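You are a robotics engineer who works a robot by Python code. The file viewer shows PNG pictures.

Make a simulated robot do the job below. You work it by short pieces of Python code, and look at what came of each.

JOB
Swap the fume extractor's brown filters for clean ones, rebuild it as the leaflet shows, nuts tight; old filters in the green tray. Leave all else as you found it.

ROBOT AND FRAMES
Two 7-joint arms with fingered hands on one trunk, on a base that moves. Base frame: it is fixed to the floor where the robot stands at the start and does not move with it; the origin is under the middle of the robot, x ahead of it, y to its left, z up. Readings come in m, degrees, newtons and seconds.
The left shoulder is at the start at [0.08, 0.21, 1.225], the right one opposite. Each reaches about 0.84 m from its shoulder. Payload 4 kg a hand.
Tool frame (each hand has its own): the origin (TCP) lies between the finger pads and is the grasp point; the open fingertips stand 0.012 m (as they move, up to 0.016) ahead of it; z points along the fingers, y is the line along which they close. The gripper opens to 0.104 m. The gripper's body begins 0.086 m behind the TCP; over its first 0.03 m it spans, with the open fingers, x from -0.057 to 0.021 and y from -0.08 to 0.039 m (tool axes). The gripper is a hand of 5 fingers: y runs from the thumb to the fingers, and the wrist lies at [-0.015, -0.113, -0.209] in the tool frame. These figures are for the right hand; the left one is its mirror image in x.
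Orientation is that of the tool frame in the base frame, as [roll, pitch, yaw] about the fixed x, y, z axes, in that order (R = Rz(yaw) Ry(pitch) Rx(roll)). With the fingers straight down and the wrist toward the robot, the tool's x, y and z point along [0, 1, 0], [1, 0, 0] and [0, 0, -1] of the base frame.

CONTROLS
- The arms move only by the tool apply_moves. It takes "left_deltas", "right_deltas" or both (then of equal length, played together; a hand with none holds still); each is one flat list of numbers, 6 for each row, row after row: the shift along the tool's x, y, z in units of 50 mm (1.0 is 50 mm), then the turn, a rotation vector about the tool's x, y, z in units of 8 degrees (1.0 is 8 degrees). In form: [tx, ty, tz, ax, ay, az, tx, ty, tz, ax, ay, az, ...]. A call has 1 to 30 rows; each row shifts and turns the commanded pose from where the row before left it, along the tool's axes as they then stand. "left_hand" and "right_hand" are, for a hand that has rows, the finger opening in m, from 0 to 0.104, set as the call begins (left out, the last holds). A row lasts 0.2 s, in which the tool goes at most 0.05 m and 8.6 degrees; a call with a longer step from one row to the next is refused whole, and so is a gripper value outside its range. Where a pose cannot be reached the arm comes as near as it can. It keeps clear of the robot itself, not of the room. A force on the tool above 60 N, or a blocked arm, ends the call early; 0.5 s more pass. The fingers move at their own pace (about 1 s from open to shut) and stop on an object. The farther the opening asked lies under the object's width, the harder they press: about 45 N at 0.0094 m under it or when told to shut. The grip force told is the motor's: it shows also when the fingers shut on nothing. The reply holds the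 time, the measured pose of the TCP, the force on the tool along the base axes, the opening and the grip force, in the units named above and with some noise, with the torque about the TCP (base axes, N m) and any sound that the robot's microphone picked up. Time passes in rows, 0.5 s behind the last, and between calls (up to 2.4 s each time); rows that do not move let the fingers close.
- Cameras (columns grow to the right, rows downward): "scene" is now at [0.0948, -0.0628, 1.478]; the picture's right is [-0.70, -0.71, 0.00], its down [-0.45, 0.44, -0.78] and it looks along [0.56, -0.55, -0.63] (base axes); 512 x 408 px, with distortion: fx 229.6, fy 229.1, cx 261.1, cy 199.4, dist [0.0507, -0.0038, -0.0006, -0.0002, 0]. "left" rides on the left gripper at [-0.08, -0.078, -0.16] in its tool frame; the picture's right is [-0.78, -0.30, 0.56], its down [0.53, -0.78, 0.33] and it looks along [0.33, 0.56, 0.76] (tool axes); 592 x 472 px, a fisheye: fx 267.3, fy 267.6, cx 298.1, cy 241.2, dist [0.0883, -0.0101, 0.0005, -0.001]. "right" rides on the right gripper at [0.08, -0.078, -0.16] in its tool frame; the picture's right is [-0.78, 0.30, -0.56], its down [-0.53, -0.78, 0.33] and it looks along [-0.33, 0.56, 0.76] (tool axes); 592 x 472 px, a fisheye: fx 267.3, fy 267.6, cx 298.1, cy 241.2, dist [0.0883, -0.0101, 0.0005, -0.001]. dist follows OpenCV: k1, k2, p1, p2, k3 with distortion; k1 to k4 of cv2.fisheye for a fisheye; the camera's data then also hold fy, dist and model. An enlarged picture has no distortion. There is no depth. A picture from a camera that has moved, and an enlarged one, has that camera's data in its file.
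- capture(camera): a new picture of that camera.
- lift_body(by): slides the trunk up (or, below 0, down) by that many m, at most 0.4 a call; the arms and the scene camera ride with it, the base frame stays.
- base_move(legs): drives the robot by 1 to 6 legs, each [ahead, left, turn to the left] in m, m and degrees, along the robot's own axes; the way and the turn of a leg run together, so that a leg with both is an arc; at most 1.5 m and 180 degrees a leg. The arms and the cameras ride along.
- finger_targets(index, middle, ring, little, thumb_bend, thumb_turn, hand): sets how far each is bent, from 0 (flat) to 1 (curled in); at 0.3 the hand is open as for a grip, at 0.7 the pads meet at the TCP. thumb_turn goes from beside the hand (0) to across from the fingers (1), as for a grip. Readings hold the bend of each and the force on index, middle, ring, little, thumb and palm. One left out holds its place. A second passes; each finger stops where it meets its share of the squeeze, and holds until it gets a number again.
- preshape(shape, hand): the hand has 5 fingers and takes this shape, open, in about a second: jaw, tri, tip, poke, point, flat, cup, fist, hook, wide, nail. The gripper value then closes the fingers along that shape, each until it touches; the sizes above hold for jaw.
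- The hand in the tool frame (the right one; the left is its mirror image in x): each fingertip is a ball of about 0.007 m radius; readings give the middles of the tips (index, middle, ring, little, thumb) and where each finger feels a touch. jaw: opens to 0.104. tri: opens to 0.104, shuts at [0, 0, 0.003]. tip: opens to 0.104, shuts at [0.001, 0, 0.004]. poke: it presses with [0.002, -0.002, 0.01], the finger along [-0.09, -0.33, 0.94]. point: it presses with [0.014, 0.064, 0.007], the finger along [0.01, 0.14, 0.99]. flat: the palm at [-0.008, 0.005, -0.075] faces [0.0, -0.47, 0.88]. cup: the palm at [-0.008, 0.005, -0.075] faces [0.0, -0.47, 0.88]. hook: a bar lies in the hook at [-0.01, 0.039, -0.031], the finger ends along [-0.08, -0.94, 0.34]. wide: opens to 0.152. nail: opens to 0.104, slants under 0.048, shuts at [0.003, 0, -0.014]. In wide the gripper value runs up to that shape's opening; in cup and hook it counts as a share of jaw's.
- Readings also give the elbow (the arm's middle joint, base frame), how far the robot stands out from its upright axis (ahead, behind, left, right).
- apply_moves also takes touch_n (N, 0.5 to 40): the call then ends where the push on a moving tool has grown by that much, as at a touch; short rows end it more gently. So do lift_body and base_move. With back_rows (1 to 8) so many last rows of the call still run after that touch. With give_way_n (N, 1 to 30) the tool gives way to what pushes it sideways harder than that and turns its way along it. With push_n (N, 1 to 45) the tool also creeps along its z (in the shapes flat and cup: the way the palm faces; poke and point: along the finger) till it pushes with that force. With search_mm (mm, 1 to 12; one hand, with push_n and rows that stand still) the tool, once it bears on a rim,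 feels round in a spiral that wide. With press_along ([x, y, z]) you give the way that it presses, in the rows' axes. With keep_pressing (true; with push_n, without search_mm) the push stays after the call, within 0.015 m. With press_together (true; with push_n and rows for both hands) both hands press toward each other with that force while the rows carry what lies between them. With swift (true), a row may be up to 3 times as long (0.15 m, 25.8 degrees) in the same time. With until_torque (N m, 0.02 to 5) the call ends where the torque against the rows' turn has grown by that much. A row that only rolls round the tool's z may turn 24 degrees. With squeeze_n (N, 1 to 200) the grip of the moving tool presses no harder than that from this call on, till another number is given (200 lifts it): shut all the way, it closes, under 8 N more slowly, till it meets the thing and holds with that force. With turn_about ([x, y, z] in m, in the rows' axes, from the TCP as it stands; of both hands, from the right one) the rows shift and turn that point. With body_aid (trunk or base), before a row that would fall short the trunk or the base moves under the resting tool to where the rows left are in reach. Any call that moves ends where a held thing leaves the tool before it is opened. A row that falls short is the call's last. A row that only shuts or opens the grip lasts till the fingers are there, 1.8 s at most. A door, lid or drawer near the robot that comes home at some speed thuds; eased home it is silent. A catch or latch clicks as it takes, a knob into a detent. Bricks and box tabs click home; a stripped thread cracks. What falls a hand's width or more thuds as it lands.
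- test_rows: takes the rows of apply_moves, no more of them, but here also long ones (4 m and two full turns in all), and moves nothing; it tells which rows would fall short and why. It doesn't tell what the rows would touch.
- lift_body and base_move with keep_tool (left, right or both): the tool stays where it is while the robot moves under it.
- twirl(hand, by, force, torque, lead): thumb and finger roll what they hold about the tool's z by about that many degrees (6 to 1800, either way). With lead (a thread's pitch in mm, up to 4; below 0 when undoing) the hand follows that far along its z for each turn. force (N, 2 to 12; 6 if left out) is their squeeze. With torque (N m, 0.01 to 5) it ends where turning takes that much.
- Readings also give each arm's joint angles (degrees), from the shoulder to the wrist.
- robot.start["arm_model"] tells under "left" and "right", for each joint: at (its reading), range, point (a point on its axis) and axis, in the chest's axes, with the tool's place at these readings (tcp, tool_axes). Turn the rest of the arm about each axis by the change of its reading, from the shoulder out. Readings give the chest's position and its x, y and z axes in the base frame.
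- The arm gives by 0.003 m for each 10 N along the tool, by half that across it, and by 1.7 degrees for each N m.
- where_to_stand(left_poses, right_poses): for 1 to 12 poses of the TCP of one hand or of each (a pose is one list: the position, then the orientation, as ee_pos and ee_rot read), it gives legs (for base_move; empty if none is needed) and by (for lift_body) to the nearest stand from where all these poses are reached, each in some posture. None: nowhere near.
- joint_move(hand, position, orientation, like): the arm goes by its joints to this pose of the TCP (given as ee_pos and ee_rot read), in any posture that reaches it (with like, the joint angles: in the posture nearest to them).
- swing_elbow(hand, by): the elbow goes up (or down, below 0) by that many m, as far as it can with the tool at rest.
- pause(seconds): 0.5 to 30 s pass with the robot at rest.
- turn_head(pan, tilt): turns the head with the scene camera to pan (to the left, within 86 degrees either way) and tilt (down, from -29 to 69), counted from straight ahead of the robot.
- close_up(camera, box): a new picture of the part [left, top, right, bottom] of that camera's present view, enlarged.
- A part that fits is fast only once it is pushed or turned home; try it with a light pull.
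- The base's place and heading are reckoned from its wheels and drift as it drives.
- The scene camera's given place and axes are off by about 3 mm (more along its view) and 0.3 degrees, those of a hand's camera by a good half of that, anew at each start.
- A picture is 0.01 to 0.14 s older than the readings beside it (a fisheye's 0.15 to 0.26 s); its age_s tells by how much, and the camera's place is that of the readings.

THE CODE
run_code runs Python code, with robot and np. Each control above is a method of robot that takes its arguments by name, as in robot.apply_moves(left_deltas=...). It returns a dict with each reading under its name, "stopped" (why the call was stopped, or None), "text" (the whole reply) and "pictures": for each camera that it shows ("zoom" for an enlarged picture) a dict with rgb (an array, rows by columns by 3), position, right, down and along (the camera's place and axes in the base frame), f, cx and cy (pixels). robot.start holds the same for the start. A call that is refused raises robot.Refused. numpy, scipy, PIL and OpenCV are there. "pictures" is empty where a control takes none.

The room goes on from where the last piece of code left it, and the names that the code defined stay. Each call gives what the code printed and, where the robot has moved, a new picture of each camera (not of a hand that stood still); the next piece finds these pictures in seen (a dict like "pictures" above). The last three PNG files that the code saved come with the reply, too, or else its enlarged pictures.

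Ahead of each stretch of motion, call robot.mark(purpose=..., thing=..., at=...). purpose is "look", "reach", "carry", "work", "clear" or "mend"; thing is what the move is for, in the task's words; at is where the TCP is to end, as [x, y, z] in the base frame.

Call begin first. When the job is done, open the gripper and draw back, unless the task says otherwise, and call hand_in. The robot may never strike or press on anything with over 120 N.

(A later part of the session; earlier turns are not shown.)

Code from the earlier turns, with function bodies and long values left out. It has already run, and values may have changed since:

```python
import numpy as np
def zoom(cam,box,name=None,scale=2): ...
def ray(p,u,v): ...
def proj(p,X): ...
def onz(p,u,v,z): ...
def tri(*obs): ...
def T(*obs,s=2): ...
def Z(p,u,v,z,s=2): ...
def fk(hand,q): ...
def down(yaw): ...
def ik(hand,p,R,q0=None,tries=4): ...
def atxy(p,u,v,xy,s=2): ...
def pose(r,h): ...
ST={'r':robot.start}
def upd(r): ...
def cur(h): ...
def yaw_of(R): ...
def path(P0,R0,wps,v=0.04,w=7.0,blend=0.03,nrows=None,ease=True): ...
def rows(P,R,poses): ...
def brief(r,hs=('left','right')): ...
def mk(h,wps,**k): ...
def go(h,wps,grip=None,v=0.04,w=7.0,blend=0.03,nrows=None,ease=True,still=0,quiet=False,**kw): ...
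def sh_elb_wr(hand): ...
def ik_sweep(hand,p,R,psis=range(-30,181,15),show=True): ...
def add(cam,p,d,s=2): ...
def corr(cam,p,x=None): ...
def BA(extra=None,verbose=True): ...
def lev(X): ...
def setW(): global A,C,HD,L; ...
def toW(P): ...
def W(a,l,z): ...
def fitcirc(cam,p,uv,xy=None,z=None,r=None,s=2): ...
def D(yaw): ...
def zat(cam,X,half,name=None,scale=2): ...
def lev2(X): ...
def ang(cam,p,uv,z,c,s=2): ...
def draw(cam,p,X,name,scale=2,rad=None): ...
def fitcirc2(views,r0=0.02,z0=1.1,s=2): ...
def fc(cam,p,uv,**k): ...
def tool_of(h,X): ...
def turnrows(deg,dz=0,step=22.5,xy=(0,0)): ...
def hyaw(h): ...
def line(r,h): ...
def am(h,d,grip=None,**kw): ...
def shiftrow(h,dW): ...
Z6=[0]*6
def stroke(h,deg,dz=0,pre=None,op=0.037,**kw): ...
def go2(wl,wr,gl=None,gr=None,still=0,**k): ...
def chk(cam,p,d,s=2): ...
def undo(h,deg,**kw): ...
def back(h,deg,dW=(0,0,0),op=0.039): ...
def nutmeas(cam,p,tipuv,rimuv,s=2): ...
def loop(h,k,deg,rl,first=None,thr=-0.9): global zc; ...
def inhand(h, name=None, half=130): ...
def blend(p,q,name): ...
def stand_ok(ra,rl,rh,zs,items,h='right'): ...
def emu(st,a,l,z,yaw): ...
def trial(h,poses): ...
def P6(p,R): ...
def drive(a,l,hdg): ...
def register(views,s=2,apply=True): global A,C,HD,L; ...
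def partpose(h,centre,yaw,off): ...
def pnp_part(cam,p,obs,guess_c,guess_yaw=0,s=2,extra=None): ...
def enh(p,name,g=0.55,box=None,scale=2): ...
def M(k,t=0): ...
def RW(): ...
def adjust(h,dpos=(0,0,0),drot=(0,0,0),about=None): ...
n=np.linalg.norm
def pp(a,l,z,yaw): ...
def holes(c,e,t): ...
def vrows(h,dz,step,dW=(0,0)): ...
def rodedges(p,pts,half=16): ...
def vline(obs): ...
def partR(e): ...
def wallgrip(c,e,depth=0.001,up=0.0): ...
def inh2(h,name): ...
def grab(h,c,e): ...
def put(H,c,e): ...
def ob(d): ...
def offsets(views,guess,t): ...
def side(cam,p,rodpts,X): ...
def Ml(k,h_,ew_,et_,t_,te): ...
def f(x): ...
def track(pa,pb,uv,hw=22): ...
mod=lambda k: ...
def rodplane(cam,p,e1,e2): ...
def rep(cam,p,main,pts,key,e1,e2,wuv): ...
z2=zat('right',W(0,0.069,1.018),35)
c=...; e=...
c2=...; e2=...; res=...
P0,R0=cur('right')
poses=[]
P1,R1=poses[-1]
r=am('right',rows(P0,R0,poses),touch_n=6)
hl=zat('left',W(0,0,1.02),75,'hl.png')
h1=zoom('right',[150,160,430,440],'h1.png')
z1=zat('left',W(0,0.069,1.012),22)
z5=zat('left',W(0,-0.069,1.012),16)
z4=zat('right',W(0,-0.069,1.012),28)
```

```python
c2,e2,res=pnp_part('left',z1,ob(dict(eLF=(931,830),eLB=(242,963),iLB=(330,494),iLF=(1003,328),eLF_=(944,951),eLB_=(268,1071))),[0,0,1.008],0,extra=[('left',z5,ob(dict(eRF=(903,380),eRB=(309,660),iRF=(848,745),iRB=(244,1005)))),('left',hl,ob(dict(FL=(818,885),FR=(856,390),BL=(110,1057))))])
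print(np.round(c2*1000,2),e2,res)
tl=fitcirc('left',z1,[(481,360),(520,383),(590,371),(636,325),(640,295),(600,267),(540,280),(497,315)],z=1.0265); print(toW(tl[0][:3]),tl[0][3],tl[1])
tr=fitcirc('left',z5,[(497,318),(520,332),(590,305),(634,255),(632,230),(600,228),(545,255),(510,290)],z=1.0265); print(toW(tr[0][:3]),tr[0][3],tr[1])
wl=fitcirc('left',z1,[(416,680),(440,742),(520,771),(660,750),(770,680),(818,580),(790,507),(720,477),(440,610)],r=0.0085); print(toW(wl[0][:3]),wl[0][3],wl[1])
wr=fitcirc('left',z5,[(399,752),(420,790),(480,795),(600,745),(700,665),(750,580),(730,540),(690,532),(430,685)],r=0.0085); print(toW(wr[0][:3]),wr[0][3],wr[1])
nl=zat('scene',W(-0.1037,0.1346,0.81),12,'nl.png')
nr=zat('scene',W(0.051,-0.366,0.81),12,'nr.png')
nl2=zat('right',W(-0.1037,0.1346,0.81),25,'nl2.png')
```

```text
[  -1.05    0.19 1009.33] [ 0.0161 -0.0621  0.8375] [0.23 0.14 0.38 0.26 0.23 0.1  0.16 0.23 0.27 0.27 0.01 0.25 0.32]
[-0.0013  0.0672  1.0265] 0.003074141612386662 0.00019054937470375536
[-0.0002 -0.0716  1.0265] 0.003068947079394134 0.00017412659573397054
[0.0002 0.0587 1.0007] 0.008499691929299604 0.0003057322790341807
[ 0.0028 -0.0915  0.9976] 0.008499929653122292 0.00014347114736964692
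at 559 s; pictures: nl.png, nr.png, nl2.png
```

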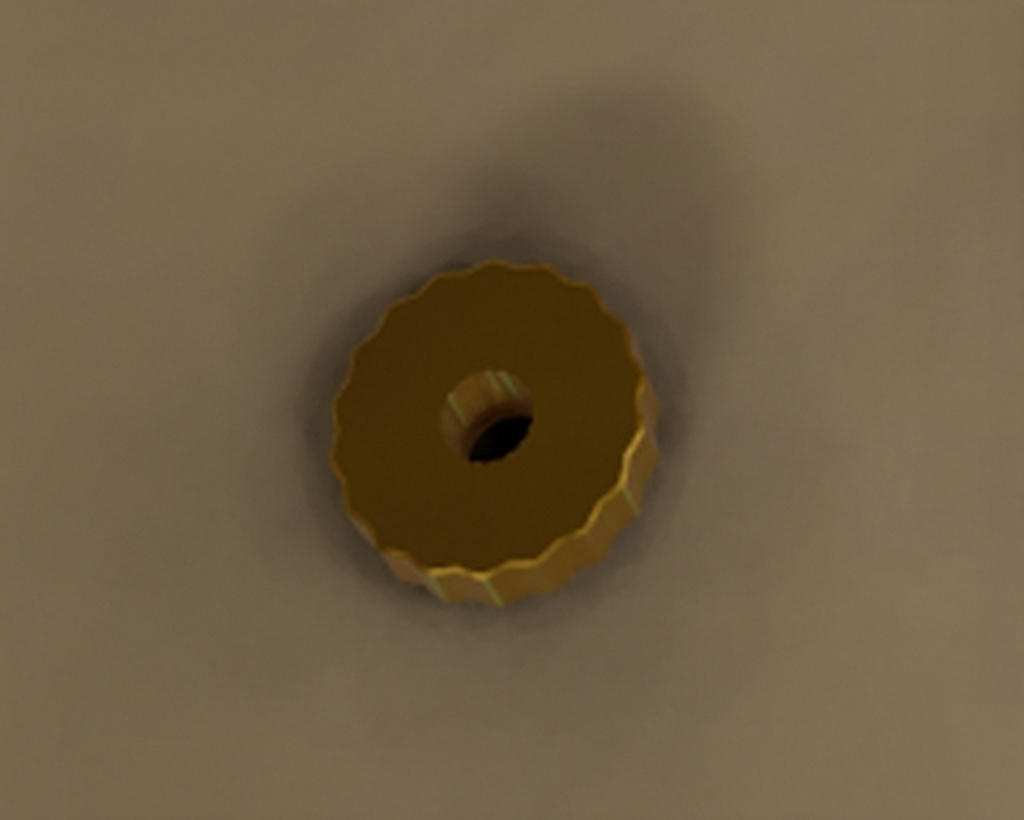

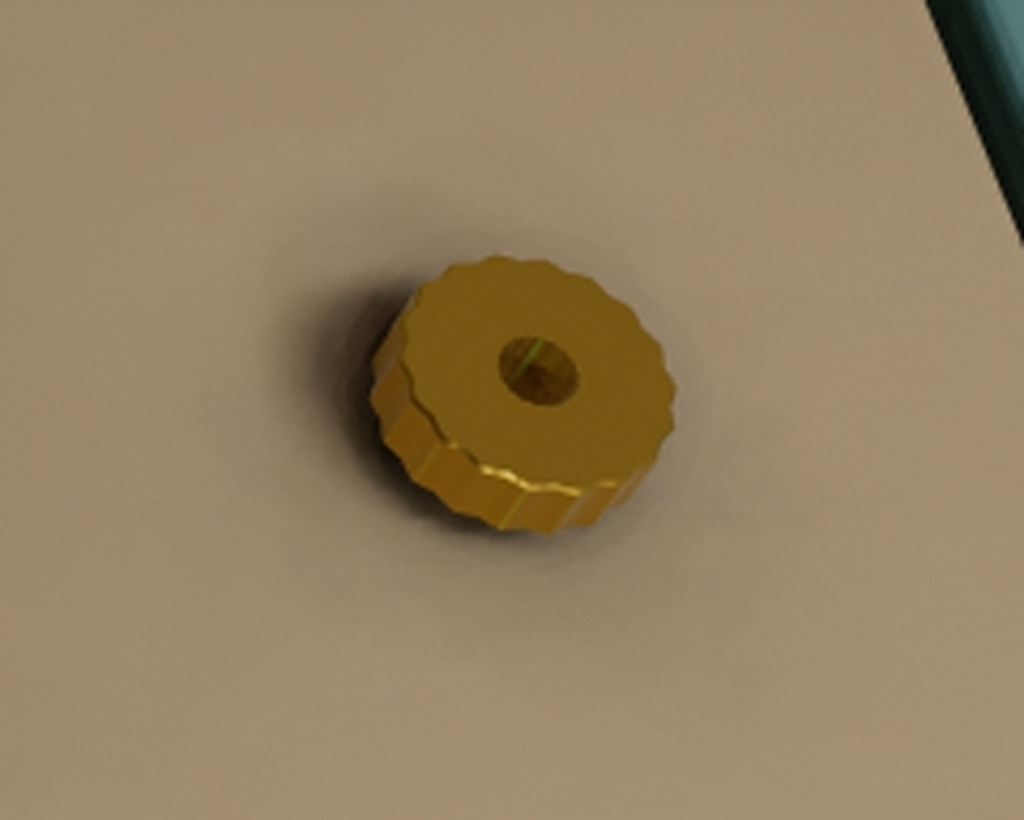

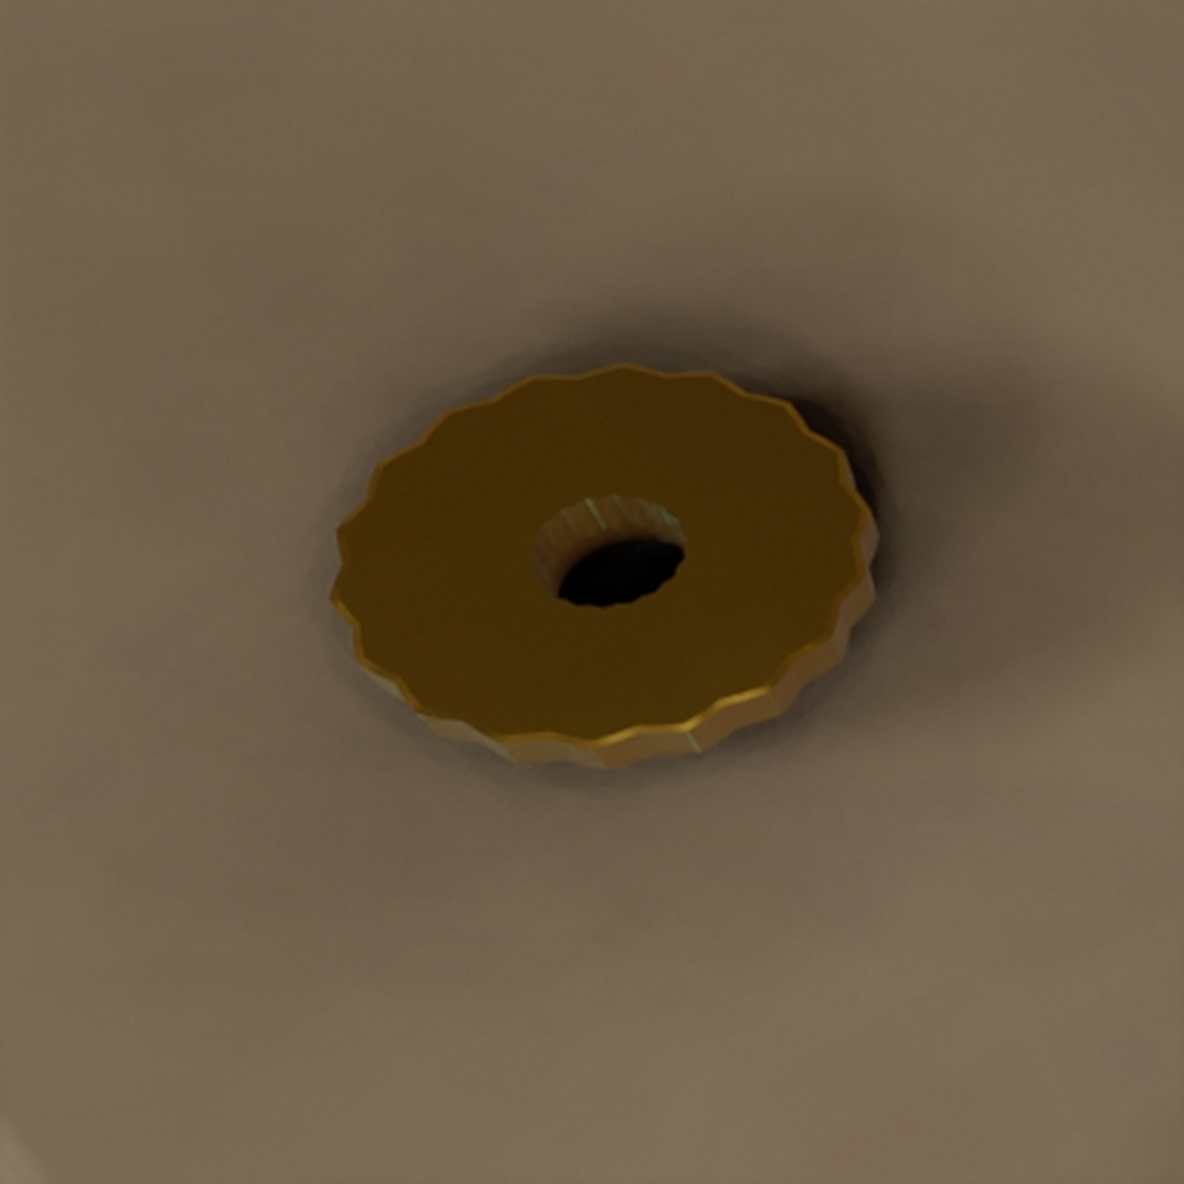

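```python
import linecache
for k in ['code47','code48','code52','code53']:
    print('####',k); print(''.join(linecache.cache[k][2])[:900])
XL=Z(corr('scene',nl),487,416,0.8135); XL2=Z(corr('right',nl2),607,551,0.8135); XR=Z(corr('scene',nr),539,371,0.8135)
print(toW(XL),toW(XL2),toW(XR))
nr2=zat('right',XR,20,'nr2.png'); 
print(toW(T((corr('scene',nl),487,416),(corr('right',nl2),607,551))[0]) if isinstance(T((corr('scene',nl),487,416),(corr('right',nl2),607,551)),tuple) else T((corr('scene',nl),487,416),(corr('right',nl2),607,551)))
brief(ST['r']); print(ST['r']['left_elbow'],ST['r']['right_elbow'])
```

```text
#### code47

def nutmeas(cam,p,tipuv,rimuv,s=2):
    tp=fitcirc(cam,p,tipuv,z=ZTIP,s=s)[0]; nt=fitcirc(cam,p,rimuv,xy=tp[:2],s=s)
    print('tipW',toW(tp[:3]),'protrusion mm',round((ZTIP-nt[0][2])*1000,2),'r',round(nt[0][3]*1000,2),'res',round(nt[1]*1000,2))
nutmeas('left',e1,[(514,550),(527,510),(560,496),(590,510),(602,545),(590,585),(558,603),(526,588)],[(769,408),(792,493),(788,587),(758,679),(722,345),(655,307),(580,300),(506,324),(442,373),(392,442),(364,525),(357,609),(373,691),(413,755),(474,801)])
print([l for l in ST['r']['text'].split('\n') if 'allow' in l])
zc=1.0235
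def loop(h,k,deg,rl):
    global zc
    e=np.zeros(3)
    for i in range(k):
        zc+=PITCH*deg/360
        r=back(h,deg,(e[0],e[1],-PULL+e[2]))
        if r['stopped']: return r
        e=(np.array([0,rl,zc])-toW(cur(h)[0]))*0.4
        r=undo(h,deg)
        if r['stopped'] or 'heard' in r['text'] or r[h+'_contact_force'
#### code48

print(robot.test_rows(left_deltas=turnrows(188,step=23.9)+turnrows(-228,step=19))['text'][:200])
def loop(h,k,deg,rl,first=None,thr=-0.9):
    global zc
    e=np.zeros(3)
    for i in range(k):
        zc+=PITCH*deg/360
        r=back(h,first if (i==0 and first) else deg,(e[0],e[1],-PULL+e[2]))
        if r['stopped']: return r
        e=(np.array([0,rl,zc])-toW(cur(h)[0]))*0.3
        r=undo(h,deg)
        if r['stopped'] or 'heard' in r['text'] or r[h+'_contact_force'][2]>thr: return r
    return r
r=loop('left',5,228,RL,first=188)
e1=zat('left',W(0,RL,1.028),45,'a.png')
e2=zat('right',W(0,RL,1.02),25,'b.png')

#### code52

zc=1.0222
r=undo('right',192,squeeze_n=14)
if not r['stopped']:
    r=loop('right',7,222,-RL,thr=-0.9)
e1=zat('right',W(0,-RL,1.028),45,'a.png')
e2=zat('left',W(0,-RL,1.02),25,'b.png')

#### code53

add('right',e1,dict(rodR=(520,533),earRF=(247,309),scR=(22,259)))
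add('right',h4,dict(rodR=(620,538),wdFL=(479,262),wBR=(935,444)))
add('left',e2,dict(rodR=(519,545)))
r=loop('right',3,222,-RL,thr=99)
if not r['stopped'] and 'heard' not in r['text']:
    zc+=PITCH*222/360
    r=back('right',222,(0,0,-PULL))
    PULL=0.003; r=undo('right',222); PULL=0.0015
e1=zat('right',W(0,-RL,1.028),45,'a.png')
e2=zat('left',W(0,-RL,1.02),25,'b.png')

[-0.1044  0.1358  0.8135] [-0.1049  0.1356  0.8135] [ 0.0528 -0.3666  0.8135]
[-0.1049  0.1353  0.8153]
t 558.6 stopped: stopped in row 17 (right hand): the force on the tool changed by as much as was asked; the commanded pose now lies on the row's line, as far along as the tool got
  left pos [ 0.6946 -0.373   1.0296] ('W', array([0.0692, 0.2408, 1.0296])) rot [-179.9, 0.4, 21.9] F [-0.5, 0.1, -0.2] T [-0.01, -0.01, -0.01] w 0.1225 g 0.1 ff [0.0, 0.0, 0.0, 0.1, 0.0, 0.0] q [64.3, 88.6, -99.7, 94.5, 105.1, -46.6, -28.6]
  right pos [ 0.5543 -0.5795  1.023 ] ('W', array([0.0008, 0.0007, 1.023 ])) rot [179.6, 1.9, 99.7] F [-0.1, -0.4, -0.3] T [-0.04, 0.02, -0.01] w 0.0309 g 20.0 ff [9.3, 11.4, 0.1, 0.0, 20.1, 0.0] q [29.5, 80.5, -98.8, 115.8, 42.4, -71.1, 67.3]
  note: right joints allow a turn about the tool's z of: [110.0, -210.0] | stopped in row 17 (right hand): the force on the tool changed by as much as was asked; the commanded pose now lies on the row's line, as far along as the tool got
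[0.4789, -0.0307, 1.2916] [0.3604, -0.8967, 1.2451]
at 559 s; pictures: nr2.png
```

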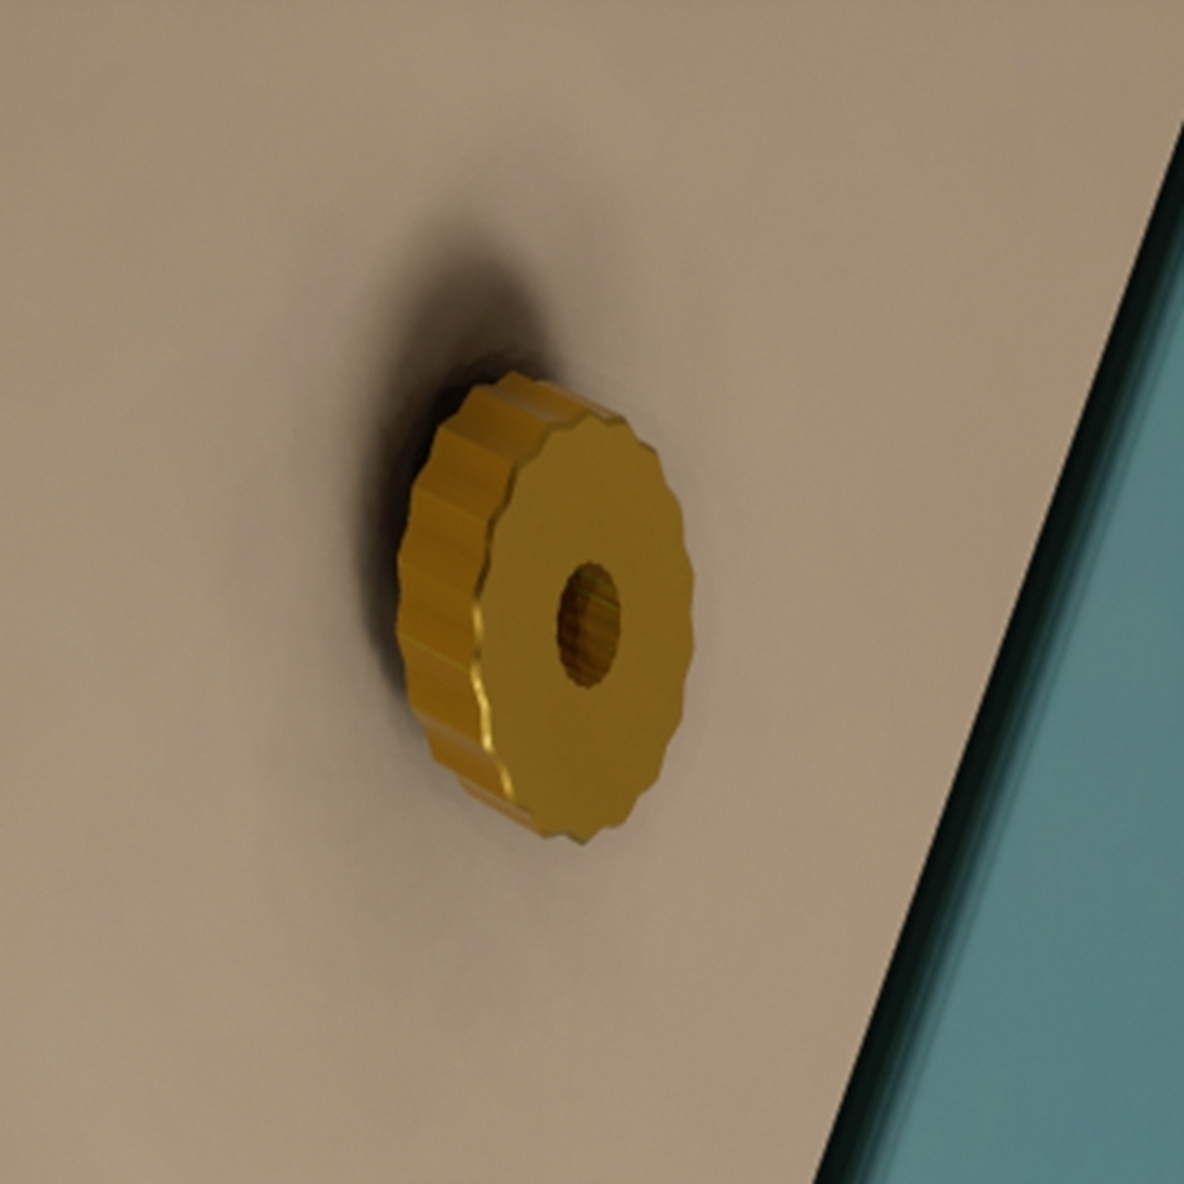

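```python
NLp=W(-0.1042,0.1352,0.8128); NRp=W(0.0515,-0.3663,0.8130)
P,R=cur('right')
wl=[(W(-0.03,0.215,1.025),D(-38)),(W(-0.104,0.15,0.97),D(-18)),(NLp+[0,0,0.07],D(-15)),(NLp+[0,0,0.026],D(-15))]
wr=[(P+[0,0,0.05],R),(W(0.02,-0.17,1.06),D(38)),(W(0.05,-0.34,0.94),D(52)),(NRp+[0,0,0.06],D(55)),(NRp+[0,0,0.026],D(55))]
print(trial('left',wl),trial('right',wr))
robot.mark(purpose='clear',thing='lid',at=[float(x) for x in P+[0,0,0.05]])
am('right',Z6*2,0.054)
robot.mark(purpose='reach',thing='brass nuts',at=[float(x) for x in NLp])
r=upd(robot.preshape(shape='tri',hand='left'))
r=go2(wl,wr,gl=0.046,gr=0.046,v=0.04,w=8,blend=0.04,still=1)
gl_=inhand('left','gl.png',70); gr_=inhand('right','gr.png',70)
print(r['left_fingertips'],r['right_fingertips'])
```

```text
every row is in reach
left  every row is in reach
right 
560.3 W [0.0006 0.0028 1.0214] yaw 28.1 F [-0.5, -0.1, -0.8] Tz 0.0 w 0.0541 ff [0.0, 0.1, 0.0, 0.0, 0.0, 0.1] 
t 565.5 stopped: None
  left pos [ 0.4962 -0.4204  0.8389] ('W', array([-0.1043,  0.1336,  0.8389])) rot [180.0, -0.1, 56.5] F [-0.2, 0.3, 0.8] T [-0.02, 0.01, -0.01] w 0.0456 g 0.0 ff [0.0, 0.0, 0.1, 0.0, 0.0, 0.1] q [75.3, 50.9, -143.7, 116.1, -7.8, -55.9, 70.6]
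  right pos [ 0.4852 -0.9443  0.8381] ('W', array([ 0.0496, -0.3673,  0.8381])) rot [179.6, -0.2, 126.8] F [0.1, 0.6, 0.5] T [0.01, -0.01, -0.01] w 0.0457 g 0.0 ff [0.1, 0.0, 0.0, 0.1, 0.0, 0.1] q [75.8, 59.5, -97.9, 62.1, 104.7, -56.7, -79.3]
  note: left joints allow a turn about the tool's z of: [50.0, -100.0] | right joints allow a turn about the tool's z of: [30.0, -100.0]
[[-0.0094, 0.0299, 0.0039], [0.0094, 0.0298, 0.004], [0.0242, -0.0073, -0.0552], [0.0365, -0.0073, -0.0624], [0.0002, -0.0309, 0.0024]] [[0.0084, 0.0303, 0.0042], [-0.0091, 0.0301, 0.0039], [-0.0241, -0.0064, -0.0554], [-0.0351, -0.0076, -0.0623], [0.0001, -0.0307, 0.0026]]
at 565 s; pictures: scene, right, left, gl.png, gr.png
```

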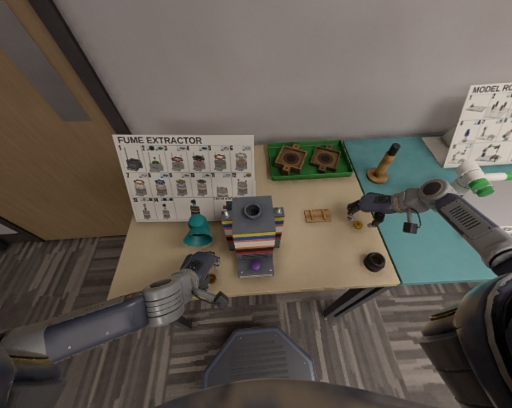

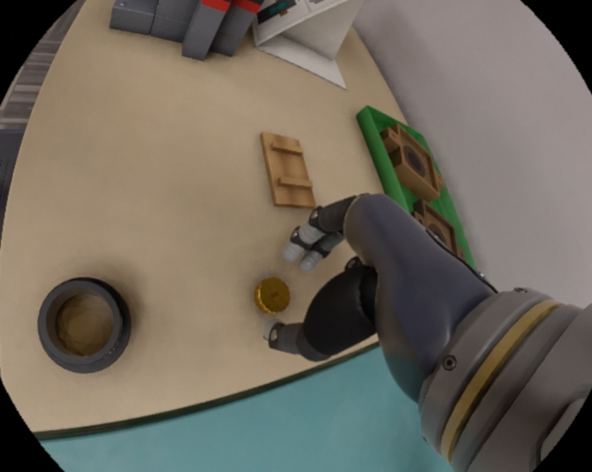

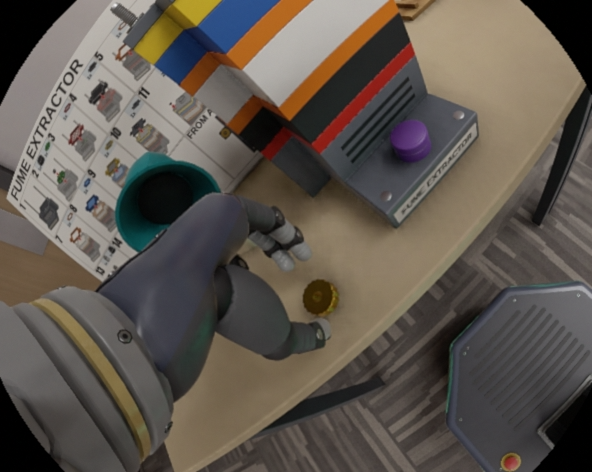

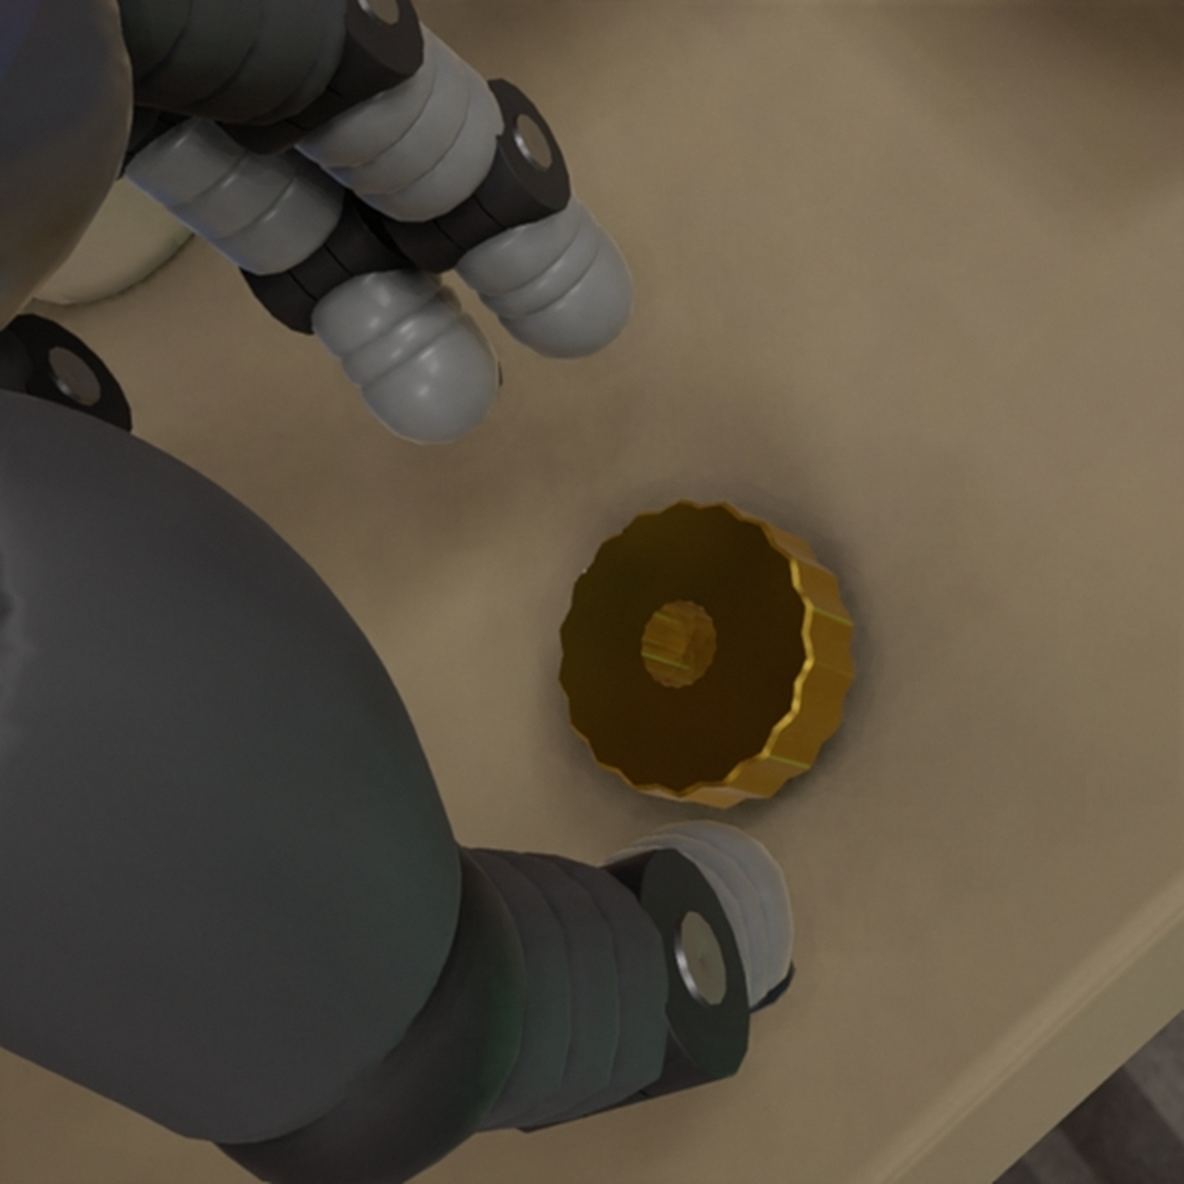

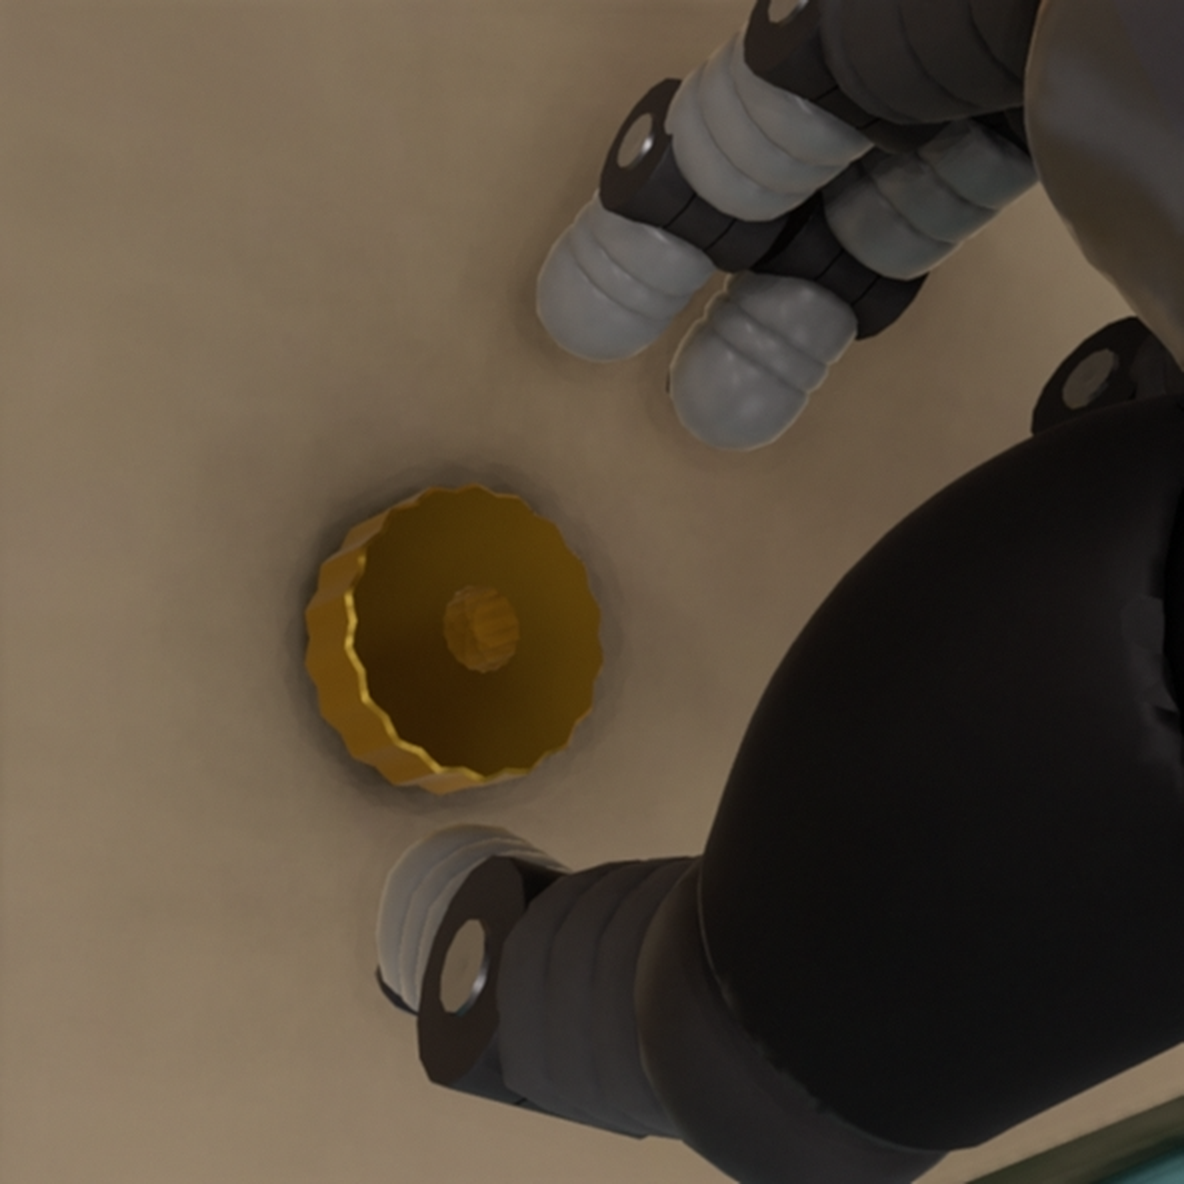

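```python
XL=Z(corr('left',gl_),679,644,0.8145); XR=Z(corr('right',gr_),482,629,0.8145); print(toW(XL),toW(XR))
ok=n(XL[:2]-NLp[:2])<0.003 and n(XR[:2]-NRp[:2])<0.003
if ok:
    tl_=np.r_[(XL[:2]+NLp[:2])/2,0.8132]; tr_=np.r_[(XR[:2]+NRp[:2])/2,0.8132]
    r=go2([(tl_,D(-15))],[(tr_,D(55))],v=0.01)
    robot.mark(purpose='reach',thing='brass nuts',at=[float(x) for x in tl_])
    r=upd(robot.apply_moves(left_deltas=Z6*3,right_deltas=Z6*3,left_hand=0.0,right_hand=0.0,squeeze_n=14)); brief(r)
    print(r['left_fingertips'],r['right_fingertips'],r['left_touch'],r['right_touch'])
    gl0=inhand('left','gl.png',60); gr0=inhand('right','gr.png',60)
```

```text
[-0.1047  0.1368  0.8145] [ 0.051  -0.3657  0.8145]
t 566.7 stopped: None
  left pos [ 0.4969 -0.4182  0.8126] ('W', array([-0.1043,  0.1359,  0.8126])) rot [-179.9, -0.2, 57.1] F [-0.8, -1.5, -0.1] T [0.02, -0.01, 0.01] w 0.0456 g 0.0 ff [0.0, 0.0, 0.0, 0.0, 0.0, 0.1] q [76.3, 48.9, -145.7, 111.4, -10.9, -52.8, 72.5]
  right pos [ 0.4891 -0.9448  0.8126] ('W', array([ 0.0535, -0.3666,  0.8126])) rot [-179.9, 0.0, 126.4] F [0.0, 0.2, 0.0] T [0.01, 0.03, -0.01] w 0.0457 g 0.0 ff [0.0, 0.0, 0.0, 0.0, 0.0, 0.0] q [73.8, 56.6, -97.4, 58.0, 103.7, -55.1, -81.6]
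  note: left joints allow a turn about the tool's z of: [50.0, -160.0] | right joints allow a turn about the tool's z of: [30.0, -90.0]
t 569.0 stopped: None
  left pos [ 0.4969 -0.4182  0.8125] ('W', array([-0.1043,  0.1359,  0.8125])) rot [-179.9, -0.2, 57.1] F [-0.2, 0.0, -0.8] T [-0.03, 0.02, -0.01] w 0.0213 g 13.9 ff [6.5, 5.7, 0.0, 0.1, 12.9, 0.1] q [76.3, 48.9, -145.7, 111.4, -10.9, -52.8, 72.5]
  right pos [ 0.4889 -0.9451  0.8126] ('W', array([ 0.0534, -0.3669,  0.8126])) rot [-179.9, 0.0, 126.4] F [0.2, 0.3, 0.2] T [-0.01, -0.01, 0.0] w 0.0222 g 10.9 ff [4.7, 5.2, 0.0, 0.0, 9.9, 0.1] q [73.8, 56.6, -97.4, 58.0, 103.7, -55.2, -81.6]
  note: left joints allow a turn about the tool's z of: [50.0, -160.0] | right joints allow a turn about the tool's z of: [30.0, -90.0]
[[-0.0085, 0.0178, 0.0032], [0.0098, 0.0165, 0.0038], [0.0249, -0.0061, -0.064], [0.0358, -0.007, -0.0682], [-0.0002, -0.0196, 0.0031]] [[0.0086, 0.0186, 0.0048], [-0.0092, 0.0171, 0.0037], [-0.0248, -0.0066, -0.0636], [-0.0365, -0.0065, -0.07], [-0.0003, -0.0195, 0.0021]] [[-0.007, 0.0147, 0.0034], [0.0067, 0.0128, 0.004], None, None, [-0.0001, -0.0142, 0.0029]] [[0.0065, 0.0147, 0.0037], [-0.0063, 0.0131, 0.0032], None, None, [0.0005, -0.0135, 0.0029]]
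at 569 s; pictures: scene, right, left, gl.png, gr.png
```

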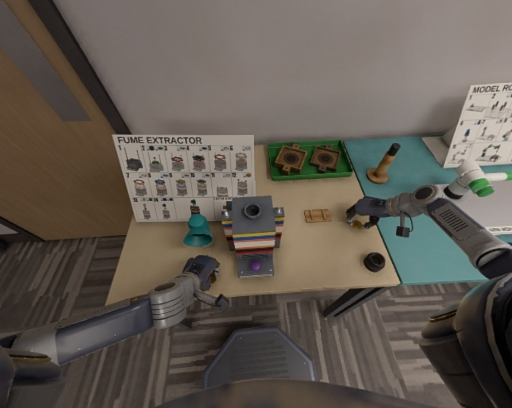

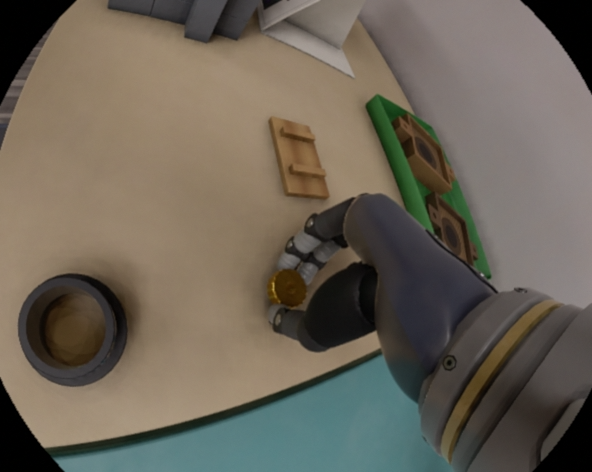

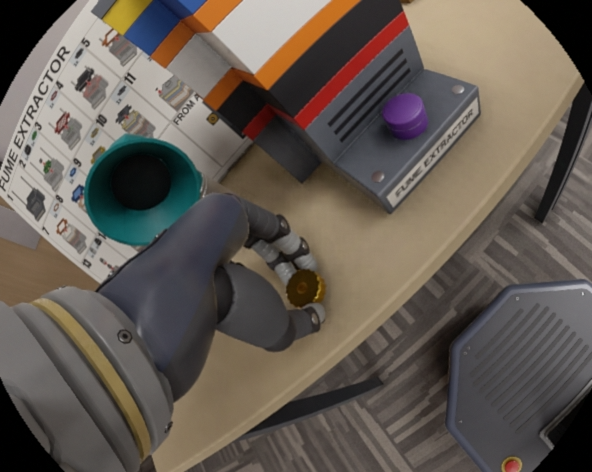

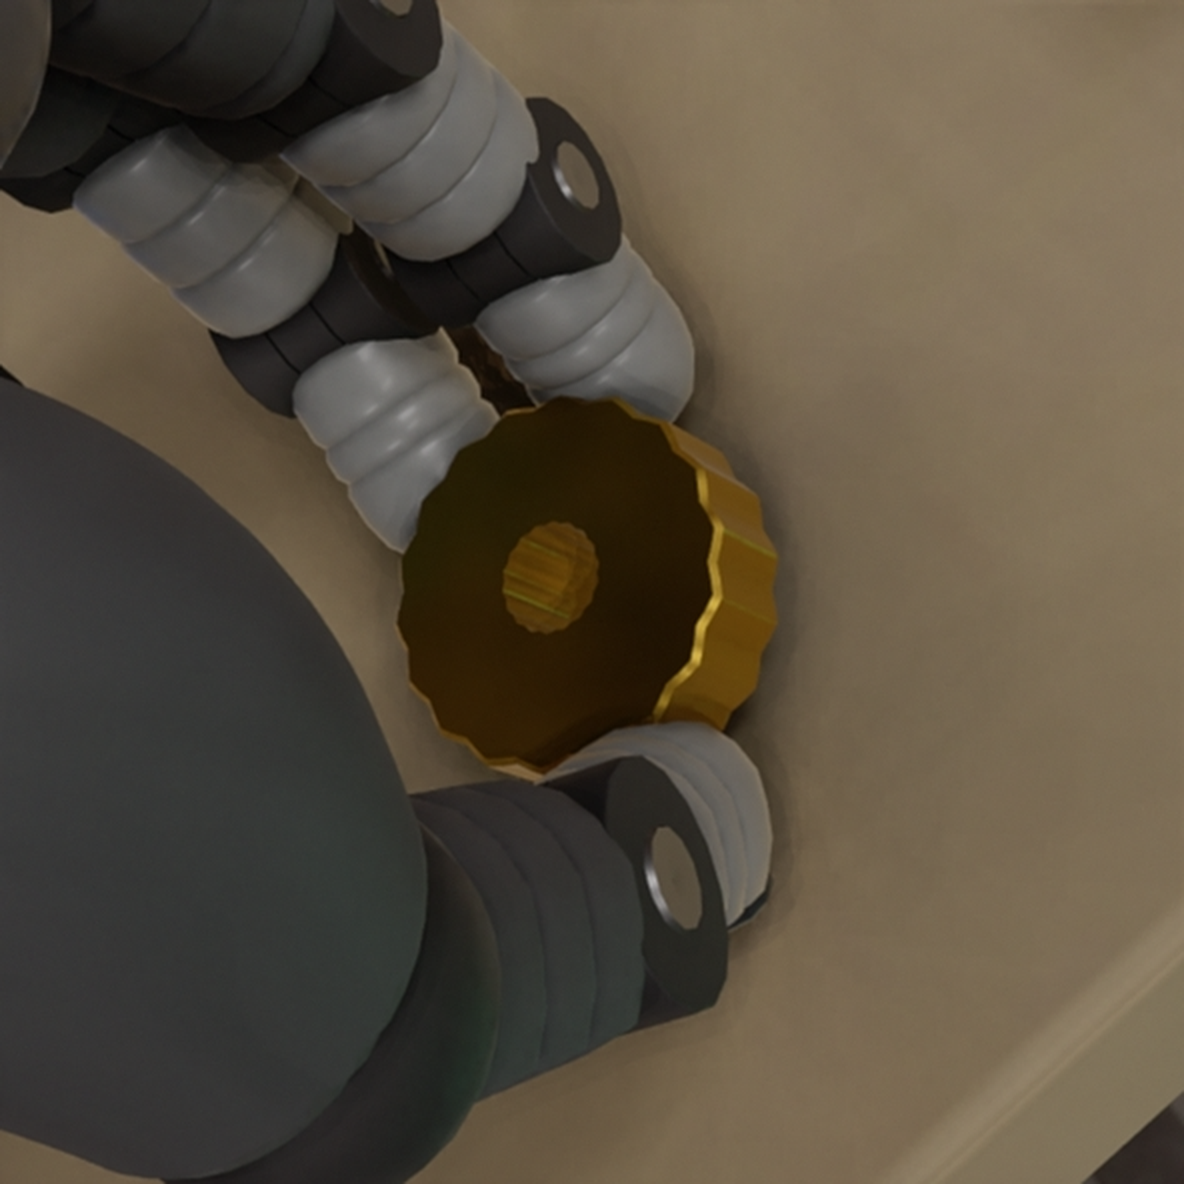

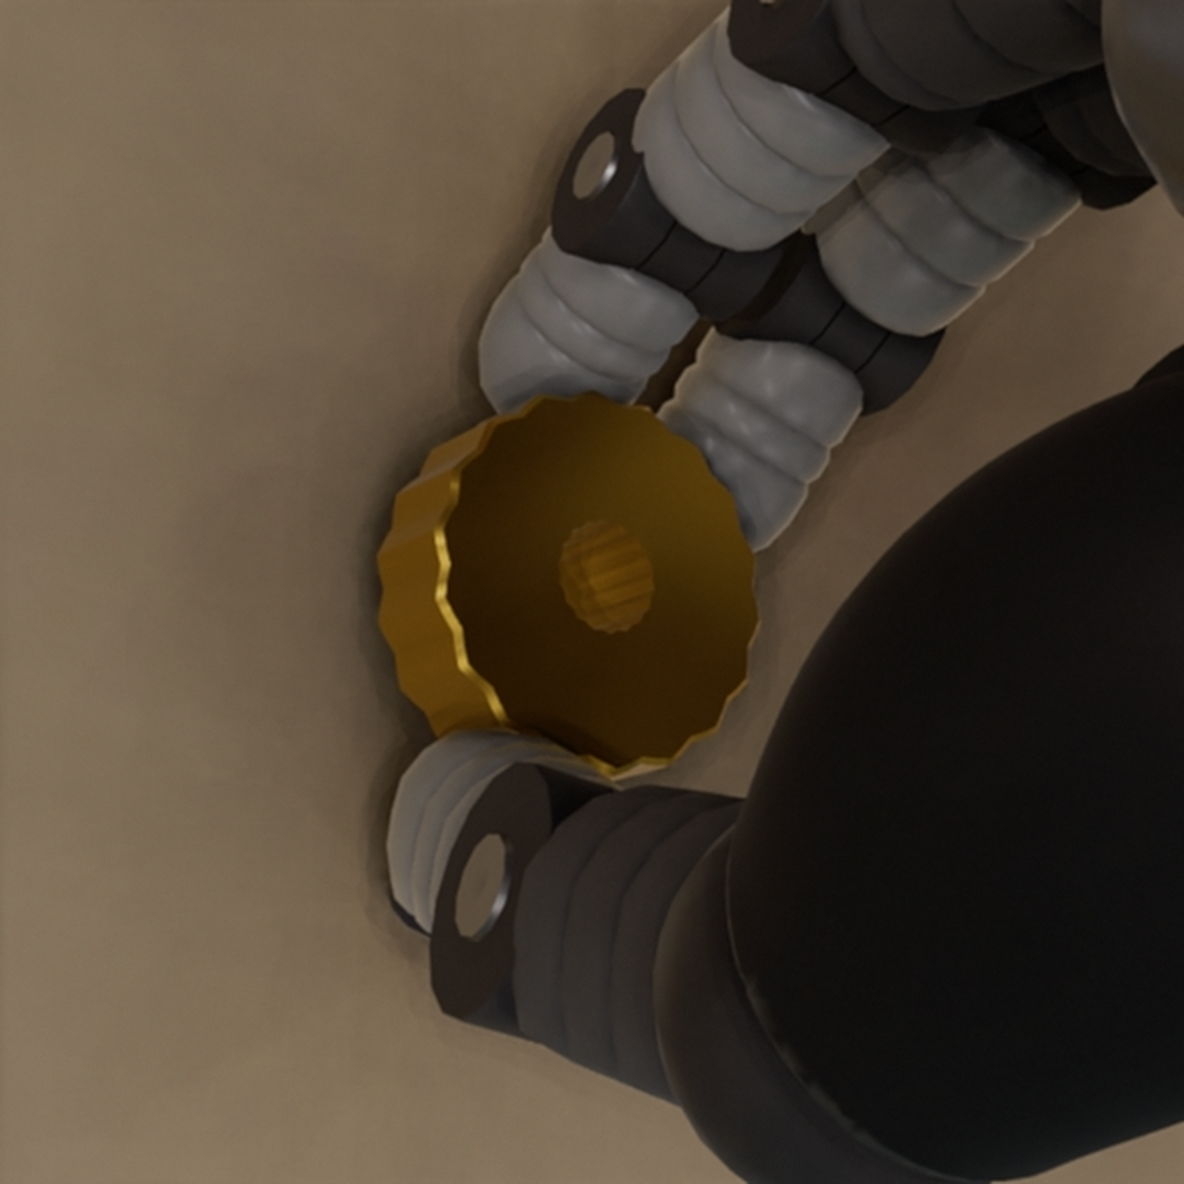

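```python
Pl,Rl=cur('left'); Pr,Rr=cur('right')
print(Rl.T@(Z(corr('left',gl0),550,577,0.8145)-Pl), Rr.T@(Z(corr('right',gr0),606,576,0.8145)-Pr))
RL=0.0689
wl=[(Pl+[0,0,0.03],Rl),(W(-0.10,0.138,1.045),D(-5)),(W(-0.005,RL+0.003,1.068),D(46)),(W(-0.0005,RL,1.044),D(46))]
wr=[(Pr+[0,0,0.03],Rr),(W(0.06,-0.33,0.95),D(52)),(W(0.06,-0.235,1.02),D(50))]
robot.mark(purpose='carry',thing='left brass nut',at=[float(x) for x in W(0,RL,1.028)])
r=go2(wl,wr,v=0.038,w=8,blend=0.04,still=1)
gl1=inhand('left','gl.png',60)
sr=zat('right',W(0,RL,1.03),25); enh(sr,'sr.png',0.6)
ss=zat('scene',W(0,RL,1.03),20); enh(ss,'ss.png',0.6)
```

```text
[ 0.001   0.0022 -0.002 ] [ 0.0033  0.0022 -0.0019]
t 573.4 stopped: None
  left pos [ 0.5747 -0.513   1.0434] ('W', array([-0.0007,  0.0703,  1.0434])) rot [-179.9, -0.1, 117.5] F [-0.8, -0.6, -0.1] T [0.02, 0.03, 0.01] w 0.0214 g 13.8 ff [8.3, 6.8, 0.0, 0.0, 13.5, 0.0] q [10.8, 86.2, -96.0, 104.2, 59.2, -112.3, 134.2]
  right pos [ 0.5378 -0.8198  1.0193] ('W', array([ 0.0605, -0.2326,  1.0193])) rot [-179.9, 0.3, 121.9] F [-0.4, -0.2, -0.5] T [0.06, 0.03, 0.01] w 0.0222 g 11.1 ff [4.7, 5.5, 0.0, 0.0, 9.7, 0.0] q [71.6, 80.7, -95.6, 98.1, 96.0, -51.8, -27.8]
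  note: left joints allow a turn about the tool's z of: [100.0, -50.0] | right joints allow a turn about the tool's z of: [170.0, -150.0]
at 573 s; pictures: scene, right, left, gl.png, sr.png, ss.png
```

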